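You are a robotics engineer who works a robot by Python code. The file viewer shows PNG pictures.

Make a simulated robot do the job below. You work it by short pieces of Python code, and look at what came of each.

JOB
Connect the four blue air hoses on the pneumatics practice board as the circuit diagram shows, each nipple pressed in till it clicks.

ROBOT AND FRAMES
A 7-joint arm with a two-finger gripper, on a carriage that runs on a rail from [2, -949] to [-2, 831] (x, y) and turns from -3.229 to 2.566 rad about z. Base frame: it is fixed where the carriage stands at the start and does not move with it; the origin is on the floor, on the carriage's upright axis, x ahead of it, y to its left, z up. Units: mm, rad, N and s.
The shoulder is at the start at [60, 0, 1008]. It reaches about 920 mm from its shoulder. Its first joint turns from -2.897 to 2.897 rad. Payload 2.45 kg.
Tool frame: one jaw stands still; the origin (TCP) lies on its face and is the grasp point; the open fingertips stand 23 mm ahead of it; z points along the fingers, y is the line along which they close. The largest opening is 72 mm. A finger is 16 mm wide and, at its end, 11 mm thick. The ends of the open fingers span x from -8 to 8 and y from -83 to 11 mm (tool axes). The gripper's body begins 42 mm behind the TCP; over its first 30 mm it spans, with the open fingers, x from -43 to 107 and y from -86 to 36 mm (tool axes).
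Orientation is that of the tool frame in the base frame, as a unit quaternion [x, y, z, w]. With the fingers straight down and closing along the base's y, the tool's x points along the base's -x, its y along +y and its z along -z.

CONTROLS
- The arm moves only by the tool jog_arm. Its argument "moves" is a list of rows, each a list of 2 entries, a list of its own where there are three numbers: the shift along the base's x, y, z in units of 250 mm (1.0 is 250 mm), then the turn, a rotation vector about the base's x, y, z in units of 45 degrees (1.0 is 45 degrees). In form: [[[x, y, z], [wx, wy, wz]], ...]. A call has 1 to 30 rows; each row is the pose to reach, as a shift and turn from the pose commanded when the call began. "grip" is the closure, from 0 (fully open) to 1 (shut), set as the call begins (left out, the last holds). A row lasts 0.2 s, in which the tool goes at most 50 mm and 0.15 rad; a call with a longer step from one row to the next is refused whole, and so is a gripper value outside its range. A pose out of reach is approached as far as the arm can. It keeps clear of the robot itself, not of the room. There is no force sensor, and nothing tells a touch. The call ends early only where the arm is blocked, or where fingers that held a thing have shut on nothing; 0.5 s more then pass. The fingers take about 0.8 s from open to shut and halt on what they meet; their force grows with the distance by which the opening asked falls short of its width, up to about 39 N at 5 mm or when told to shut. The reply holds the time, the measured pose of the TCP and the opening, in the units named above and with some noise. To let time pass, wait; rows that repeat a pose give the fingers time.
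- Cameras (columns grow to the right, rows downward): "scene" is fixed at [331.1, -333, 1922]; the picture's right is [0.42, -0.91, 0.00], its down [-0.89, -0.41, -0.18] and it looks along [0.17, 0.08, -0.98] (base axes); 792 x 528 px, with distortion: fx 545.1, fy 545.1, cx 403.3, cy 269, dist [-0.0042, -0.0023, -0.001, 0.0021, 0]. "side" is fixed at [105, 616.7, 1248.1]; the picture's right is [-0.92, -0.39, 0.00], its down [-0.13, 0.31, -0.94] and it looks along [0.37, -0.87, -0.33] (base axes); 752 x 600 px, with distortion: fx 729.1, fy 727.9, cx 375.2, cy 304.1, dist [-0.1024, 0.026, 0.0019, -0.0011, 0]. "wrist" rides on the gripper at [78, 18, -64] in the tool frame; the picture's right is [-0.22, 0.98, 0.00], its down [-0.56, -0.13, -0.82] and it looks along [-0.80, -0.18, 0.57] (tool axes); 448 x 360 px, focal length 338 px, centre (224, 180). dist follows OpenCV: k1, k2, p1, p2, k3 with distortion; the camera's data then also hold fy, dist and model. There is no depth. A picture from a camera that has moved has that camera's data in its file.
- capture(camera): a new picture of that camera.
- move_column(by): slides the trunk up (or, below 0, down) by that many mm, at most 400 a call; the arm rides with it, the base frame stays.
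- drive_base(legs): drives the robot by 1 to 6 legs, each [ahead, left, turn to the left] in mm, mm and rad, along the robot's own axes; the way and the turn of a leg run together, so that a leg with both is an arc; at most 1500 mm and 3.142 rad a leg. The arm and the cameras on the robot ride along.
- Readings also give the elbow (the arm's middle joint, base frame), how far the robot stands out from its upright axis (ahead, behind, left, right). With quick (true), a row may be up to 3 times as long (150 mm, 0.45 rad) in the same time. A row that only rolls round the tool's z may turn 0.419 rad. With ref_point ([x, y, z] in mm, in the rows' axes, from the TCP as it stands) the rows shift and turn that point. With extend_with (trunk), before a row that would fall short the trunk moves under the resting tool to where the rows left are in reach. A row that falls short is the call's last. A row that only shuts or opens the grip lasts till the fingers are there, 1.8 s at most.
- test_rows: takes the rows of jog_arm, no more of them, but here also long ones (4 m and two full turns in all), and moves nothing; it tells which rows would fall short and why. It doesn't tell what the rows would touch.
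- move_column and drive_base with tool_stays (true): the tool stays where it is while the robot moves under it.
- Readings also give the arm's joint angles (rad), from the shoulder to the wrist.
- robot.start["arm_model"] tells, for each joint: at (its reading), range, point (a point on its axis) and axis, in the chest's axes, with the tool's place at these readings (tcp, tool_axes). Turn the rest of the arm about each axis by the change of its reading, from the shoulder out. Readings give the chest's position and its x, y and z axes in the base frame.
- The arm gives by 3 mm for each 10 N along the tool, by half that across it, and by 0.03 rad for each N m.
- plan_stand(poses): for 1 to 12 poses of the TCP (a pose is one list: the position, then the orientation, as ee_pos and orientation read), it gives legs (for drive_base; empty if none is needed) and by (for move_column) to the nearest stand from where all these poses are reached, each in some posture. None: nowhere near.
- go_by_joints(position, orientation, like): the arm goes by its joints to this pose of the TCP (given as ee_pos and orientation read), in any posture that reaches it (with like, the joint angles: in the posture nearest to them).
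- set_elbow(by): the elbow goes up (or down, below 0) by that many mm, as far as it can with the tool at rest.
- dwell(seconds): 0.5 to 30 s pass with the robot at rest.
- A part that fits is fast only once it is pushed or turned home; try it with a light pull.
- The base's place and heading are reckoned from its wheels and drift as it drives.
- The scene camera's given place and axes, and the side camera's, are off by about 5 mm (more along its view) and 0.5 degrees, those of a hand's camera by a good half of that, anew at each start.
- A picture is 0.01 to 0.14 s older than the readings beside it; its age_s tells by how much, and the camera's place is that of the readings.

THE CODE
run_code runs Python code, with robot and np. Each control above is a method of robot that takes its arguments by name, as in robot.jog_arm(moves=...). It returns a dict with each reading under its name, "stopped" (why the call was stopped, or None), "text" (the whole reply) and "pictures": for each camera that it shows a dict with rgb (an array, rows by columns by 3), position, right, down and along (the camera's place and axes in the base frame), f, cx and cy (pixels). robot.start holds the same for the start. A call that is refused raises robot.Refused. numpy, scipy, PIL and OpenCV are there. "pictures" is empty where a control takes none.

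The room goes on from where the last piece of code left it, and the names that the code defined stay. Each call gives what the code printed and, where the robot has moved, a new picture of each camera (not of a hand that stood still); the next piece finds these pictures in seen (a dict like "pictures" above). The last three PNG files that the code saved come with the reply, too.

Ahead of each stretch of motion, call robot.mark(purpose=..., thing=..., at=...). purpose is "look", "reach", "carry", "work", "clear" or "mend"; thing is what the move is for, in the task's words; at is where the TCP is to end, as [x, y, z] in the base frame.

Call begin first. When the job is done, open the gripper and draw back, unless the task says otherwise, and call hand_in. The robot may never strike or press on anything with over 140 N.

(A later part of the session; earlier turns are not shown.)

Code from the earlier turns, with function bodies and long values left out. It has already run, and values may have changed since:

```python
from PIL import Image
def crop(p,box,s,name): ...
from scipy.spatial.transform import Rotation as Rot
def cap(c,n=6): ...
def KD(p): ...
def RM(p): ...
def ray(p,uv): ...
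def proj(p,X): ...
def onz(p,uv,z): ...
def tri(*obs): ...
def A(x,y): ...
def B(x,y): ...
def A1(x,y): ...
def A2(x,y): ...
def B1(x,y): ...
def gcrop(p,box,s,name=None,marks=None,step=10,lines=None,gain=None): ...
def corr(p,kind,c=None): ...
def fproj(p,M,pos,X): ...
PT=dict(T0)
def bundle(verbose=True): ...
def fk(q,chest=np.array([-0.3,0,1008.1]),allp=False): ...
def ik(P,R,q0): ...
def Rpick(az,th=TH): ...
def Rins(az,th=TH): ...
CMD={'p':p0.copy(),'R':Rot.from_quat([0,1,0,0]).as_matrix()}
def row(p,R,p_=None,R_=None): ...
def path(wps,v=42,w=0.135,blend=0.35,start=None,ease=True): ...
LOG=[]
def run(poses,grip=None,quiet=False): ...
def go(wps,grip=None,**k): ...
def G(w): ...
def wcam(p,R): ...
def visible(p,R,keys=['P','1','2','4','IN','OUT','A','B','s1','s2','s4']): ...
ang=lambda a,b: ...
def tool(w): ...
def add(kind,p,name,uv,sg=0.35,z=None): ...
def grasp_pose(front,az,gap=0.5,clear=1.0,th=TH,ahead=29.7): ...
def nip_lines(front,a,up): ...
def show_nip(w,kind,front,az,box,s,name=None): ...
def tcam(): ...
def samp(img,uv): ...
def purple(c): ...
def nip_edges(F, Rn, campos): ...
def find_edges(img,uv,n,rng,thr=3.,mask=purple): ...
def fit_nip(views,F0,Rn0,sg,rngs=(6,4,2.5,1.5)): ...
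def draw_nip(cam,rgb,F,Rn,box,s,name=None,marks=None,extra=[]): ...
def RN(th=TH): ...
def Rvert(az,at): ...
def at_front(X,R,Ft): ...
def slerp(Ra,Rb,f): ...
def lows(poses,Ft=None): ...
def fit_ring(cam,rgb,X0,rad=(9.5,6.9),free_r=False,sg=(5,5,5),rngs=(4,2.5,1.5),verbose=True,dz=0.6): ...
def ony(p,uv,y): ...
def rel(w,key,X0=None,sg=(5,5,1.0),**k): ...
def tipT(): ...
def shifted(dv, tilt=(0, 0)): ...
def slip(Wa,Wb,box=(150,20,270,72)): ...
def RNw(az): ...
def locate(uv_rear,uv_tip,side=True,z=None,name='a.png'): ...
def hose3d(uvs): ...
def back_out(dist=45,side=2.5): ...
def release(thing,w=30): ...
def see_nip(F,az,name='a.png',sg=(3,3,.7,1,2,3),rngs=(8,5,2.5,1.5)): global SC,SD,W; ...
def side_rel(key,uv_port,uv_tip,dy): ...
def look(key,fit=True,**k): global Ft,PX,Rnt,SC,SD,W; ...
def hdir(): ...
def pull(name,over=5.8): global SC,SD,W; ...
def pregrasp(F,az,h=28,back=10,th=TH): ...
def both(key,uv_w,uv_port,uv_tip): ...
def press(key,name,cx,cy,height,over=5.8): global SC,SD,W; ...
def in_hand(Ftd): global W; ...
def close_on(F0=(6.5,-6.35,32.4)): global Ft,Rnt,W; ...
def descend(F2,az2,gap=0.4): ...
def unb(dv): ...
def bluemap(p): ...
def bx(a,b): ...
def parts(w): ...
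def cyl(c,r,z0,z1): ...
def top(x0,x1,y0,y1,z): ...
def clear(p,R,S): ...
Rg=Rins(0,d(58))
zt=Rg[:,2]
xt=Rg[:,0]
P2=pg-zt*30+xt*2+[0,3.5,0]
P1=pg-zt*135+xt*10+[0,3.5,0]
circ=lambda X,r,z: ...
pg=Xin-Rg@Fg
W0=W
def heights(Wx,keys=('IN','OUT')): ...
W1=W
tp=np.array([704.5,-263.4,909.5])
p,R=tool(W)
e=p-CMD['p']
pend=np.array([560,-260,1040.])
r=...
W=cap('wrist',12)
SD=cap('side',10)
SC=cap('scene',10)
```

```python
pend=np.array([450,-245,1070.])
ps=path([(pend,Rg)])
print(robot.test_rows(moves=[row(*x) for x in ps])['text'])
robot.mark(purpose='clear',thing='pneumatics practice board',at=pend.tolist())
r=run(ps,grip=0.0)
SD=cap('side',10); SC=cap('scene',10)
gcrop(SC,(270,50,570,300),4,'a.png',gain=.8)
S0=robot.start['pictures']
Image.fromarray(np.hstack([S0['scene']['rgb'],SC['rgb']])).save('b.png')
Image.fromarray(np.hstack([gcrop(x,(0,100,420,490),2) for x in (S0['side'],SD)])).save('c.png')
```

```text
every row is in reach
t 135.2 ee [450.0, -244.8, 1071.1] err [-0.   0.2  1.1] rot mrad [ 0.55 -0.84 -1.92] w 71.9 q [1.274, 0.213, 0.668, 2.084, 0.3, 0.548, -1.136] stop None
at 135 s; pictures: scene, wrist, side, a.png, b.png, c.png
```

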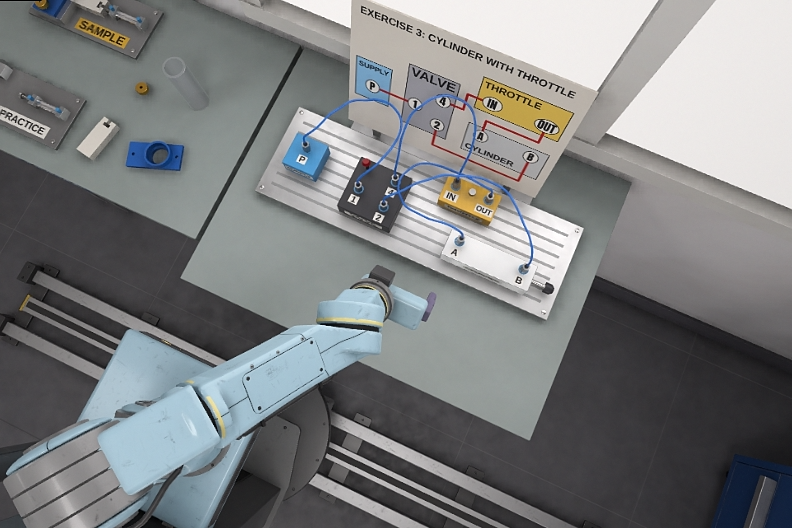

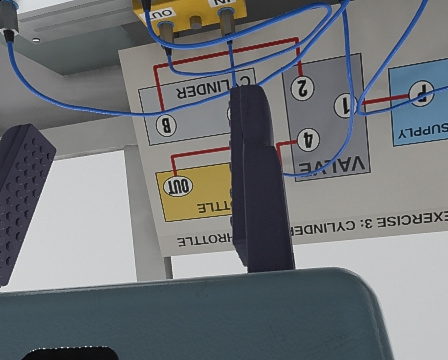

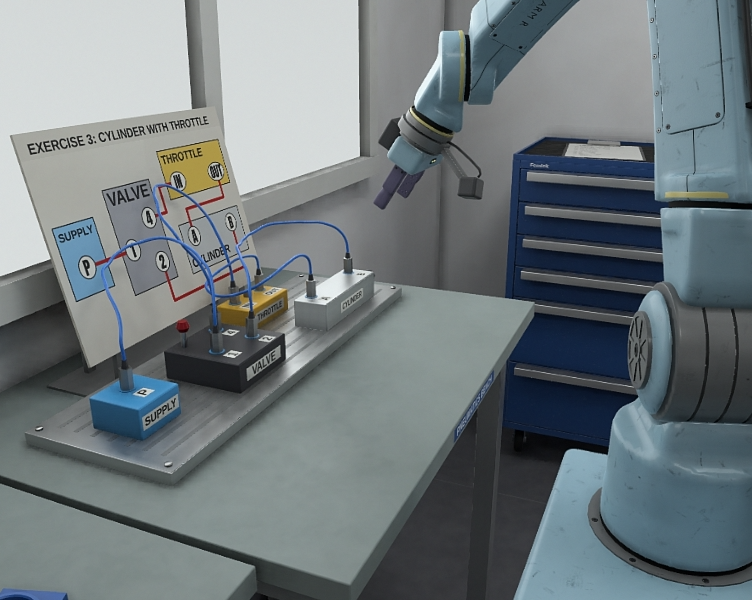

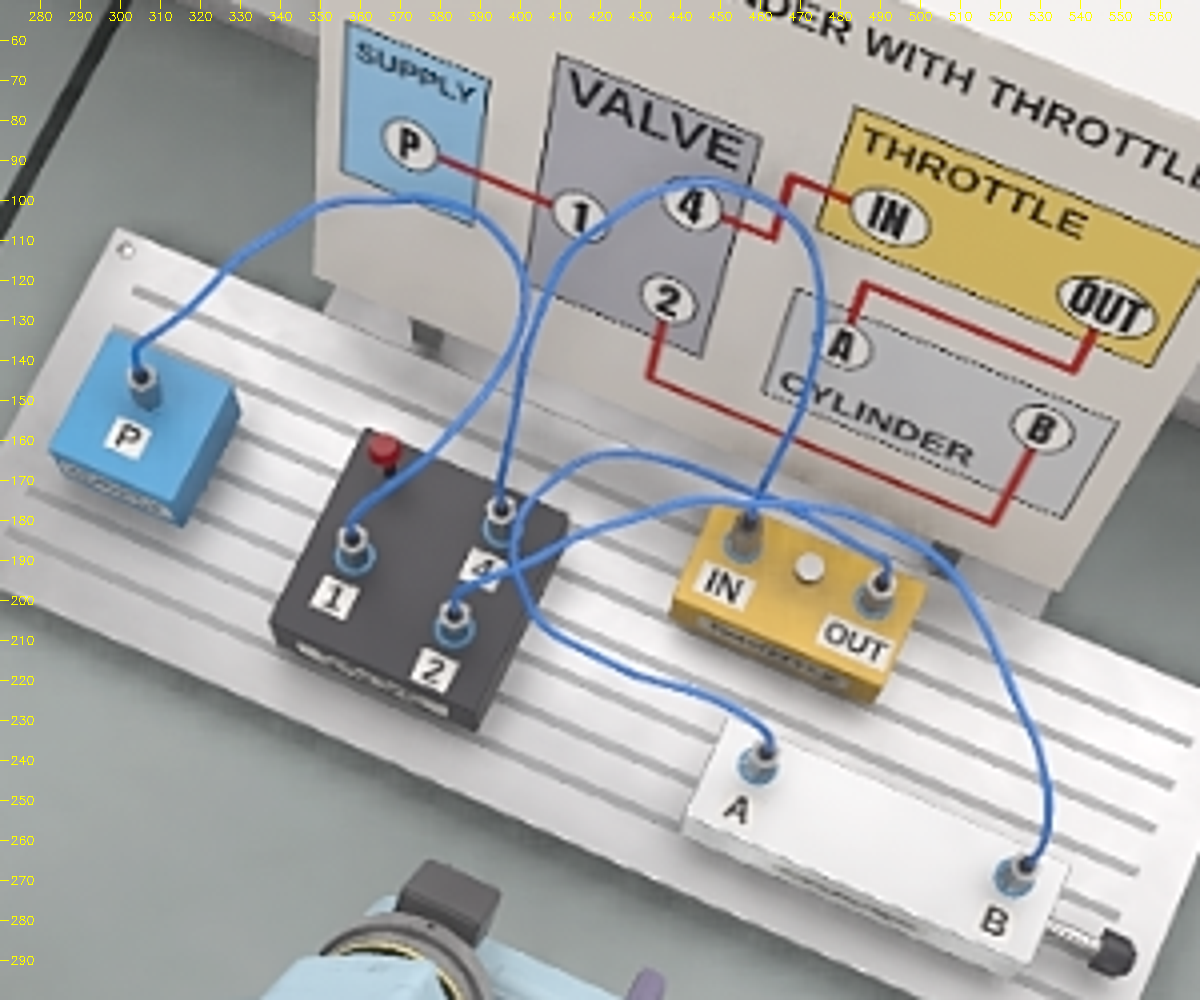

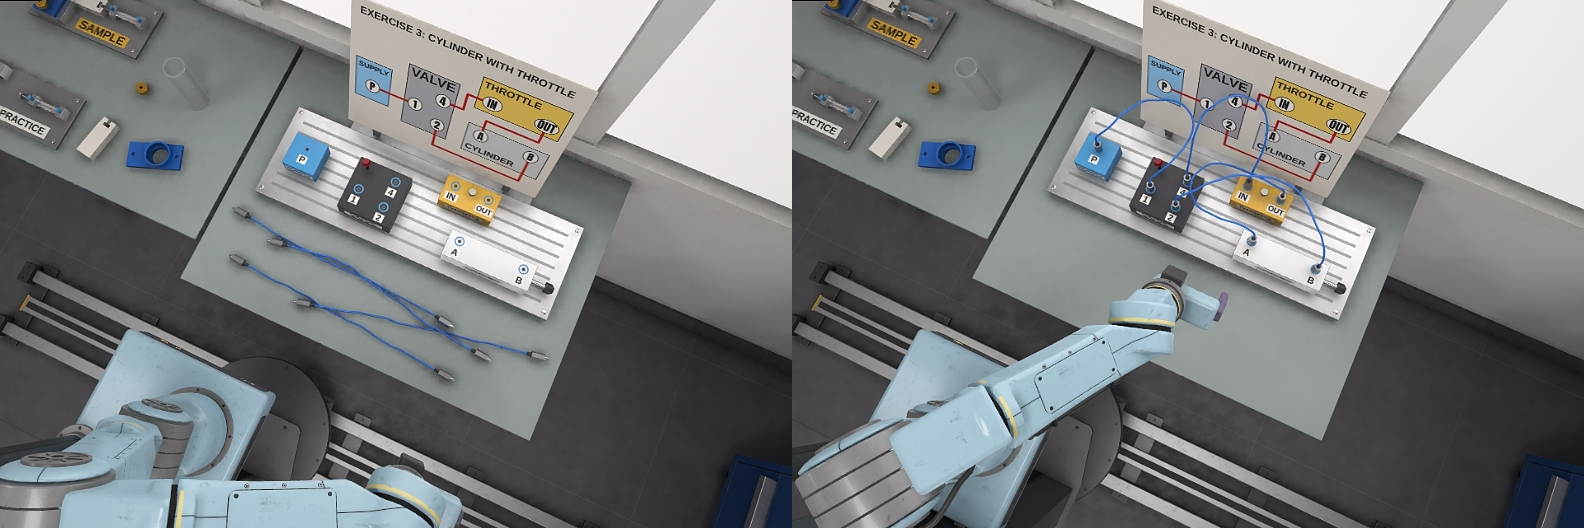

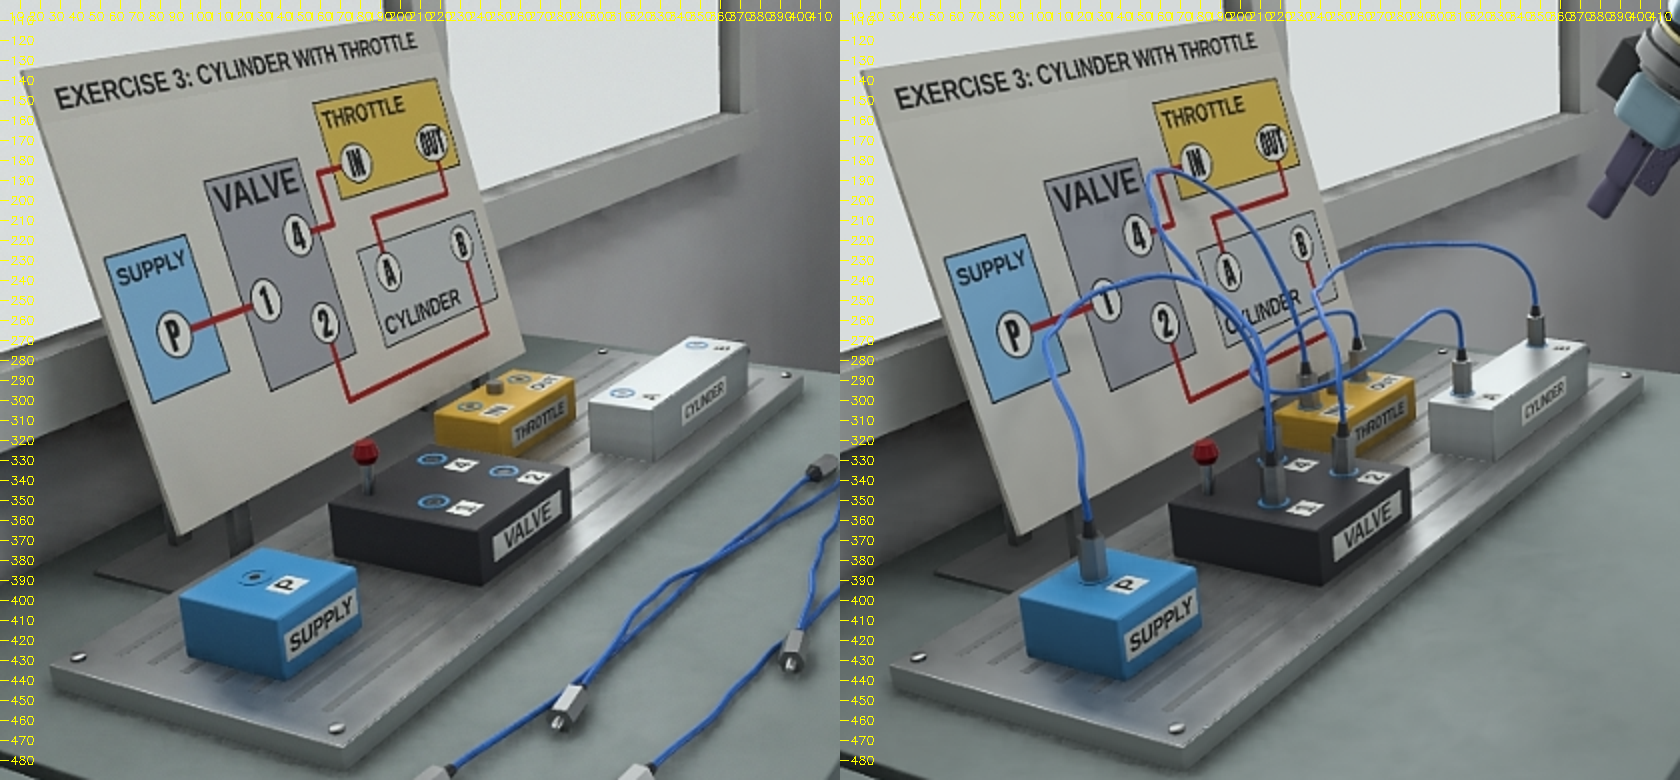

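Request:
hand_in()

```text
Handed in.
```

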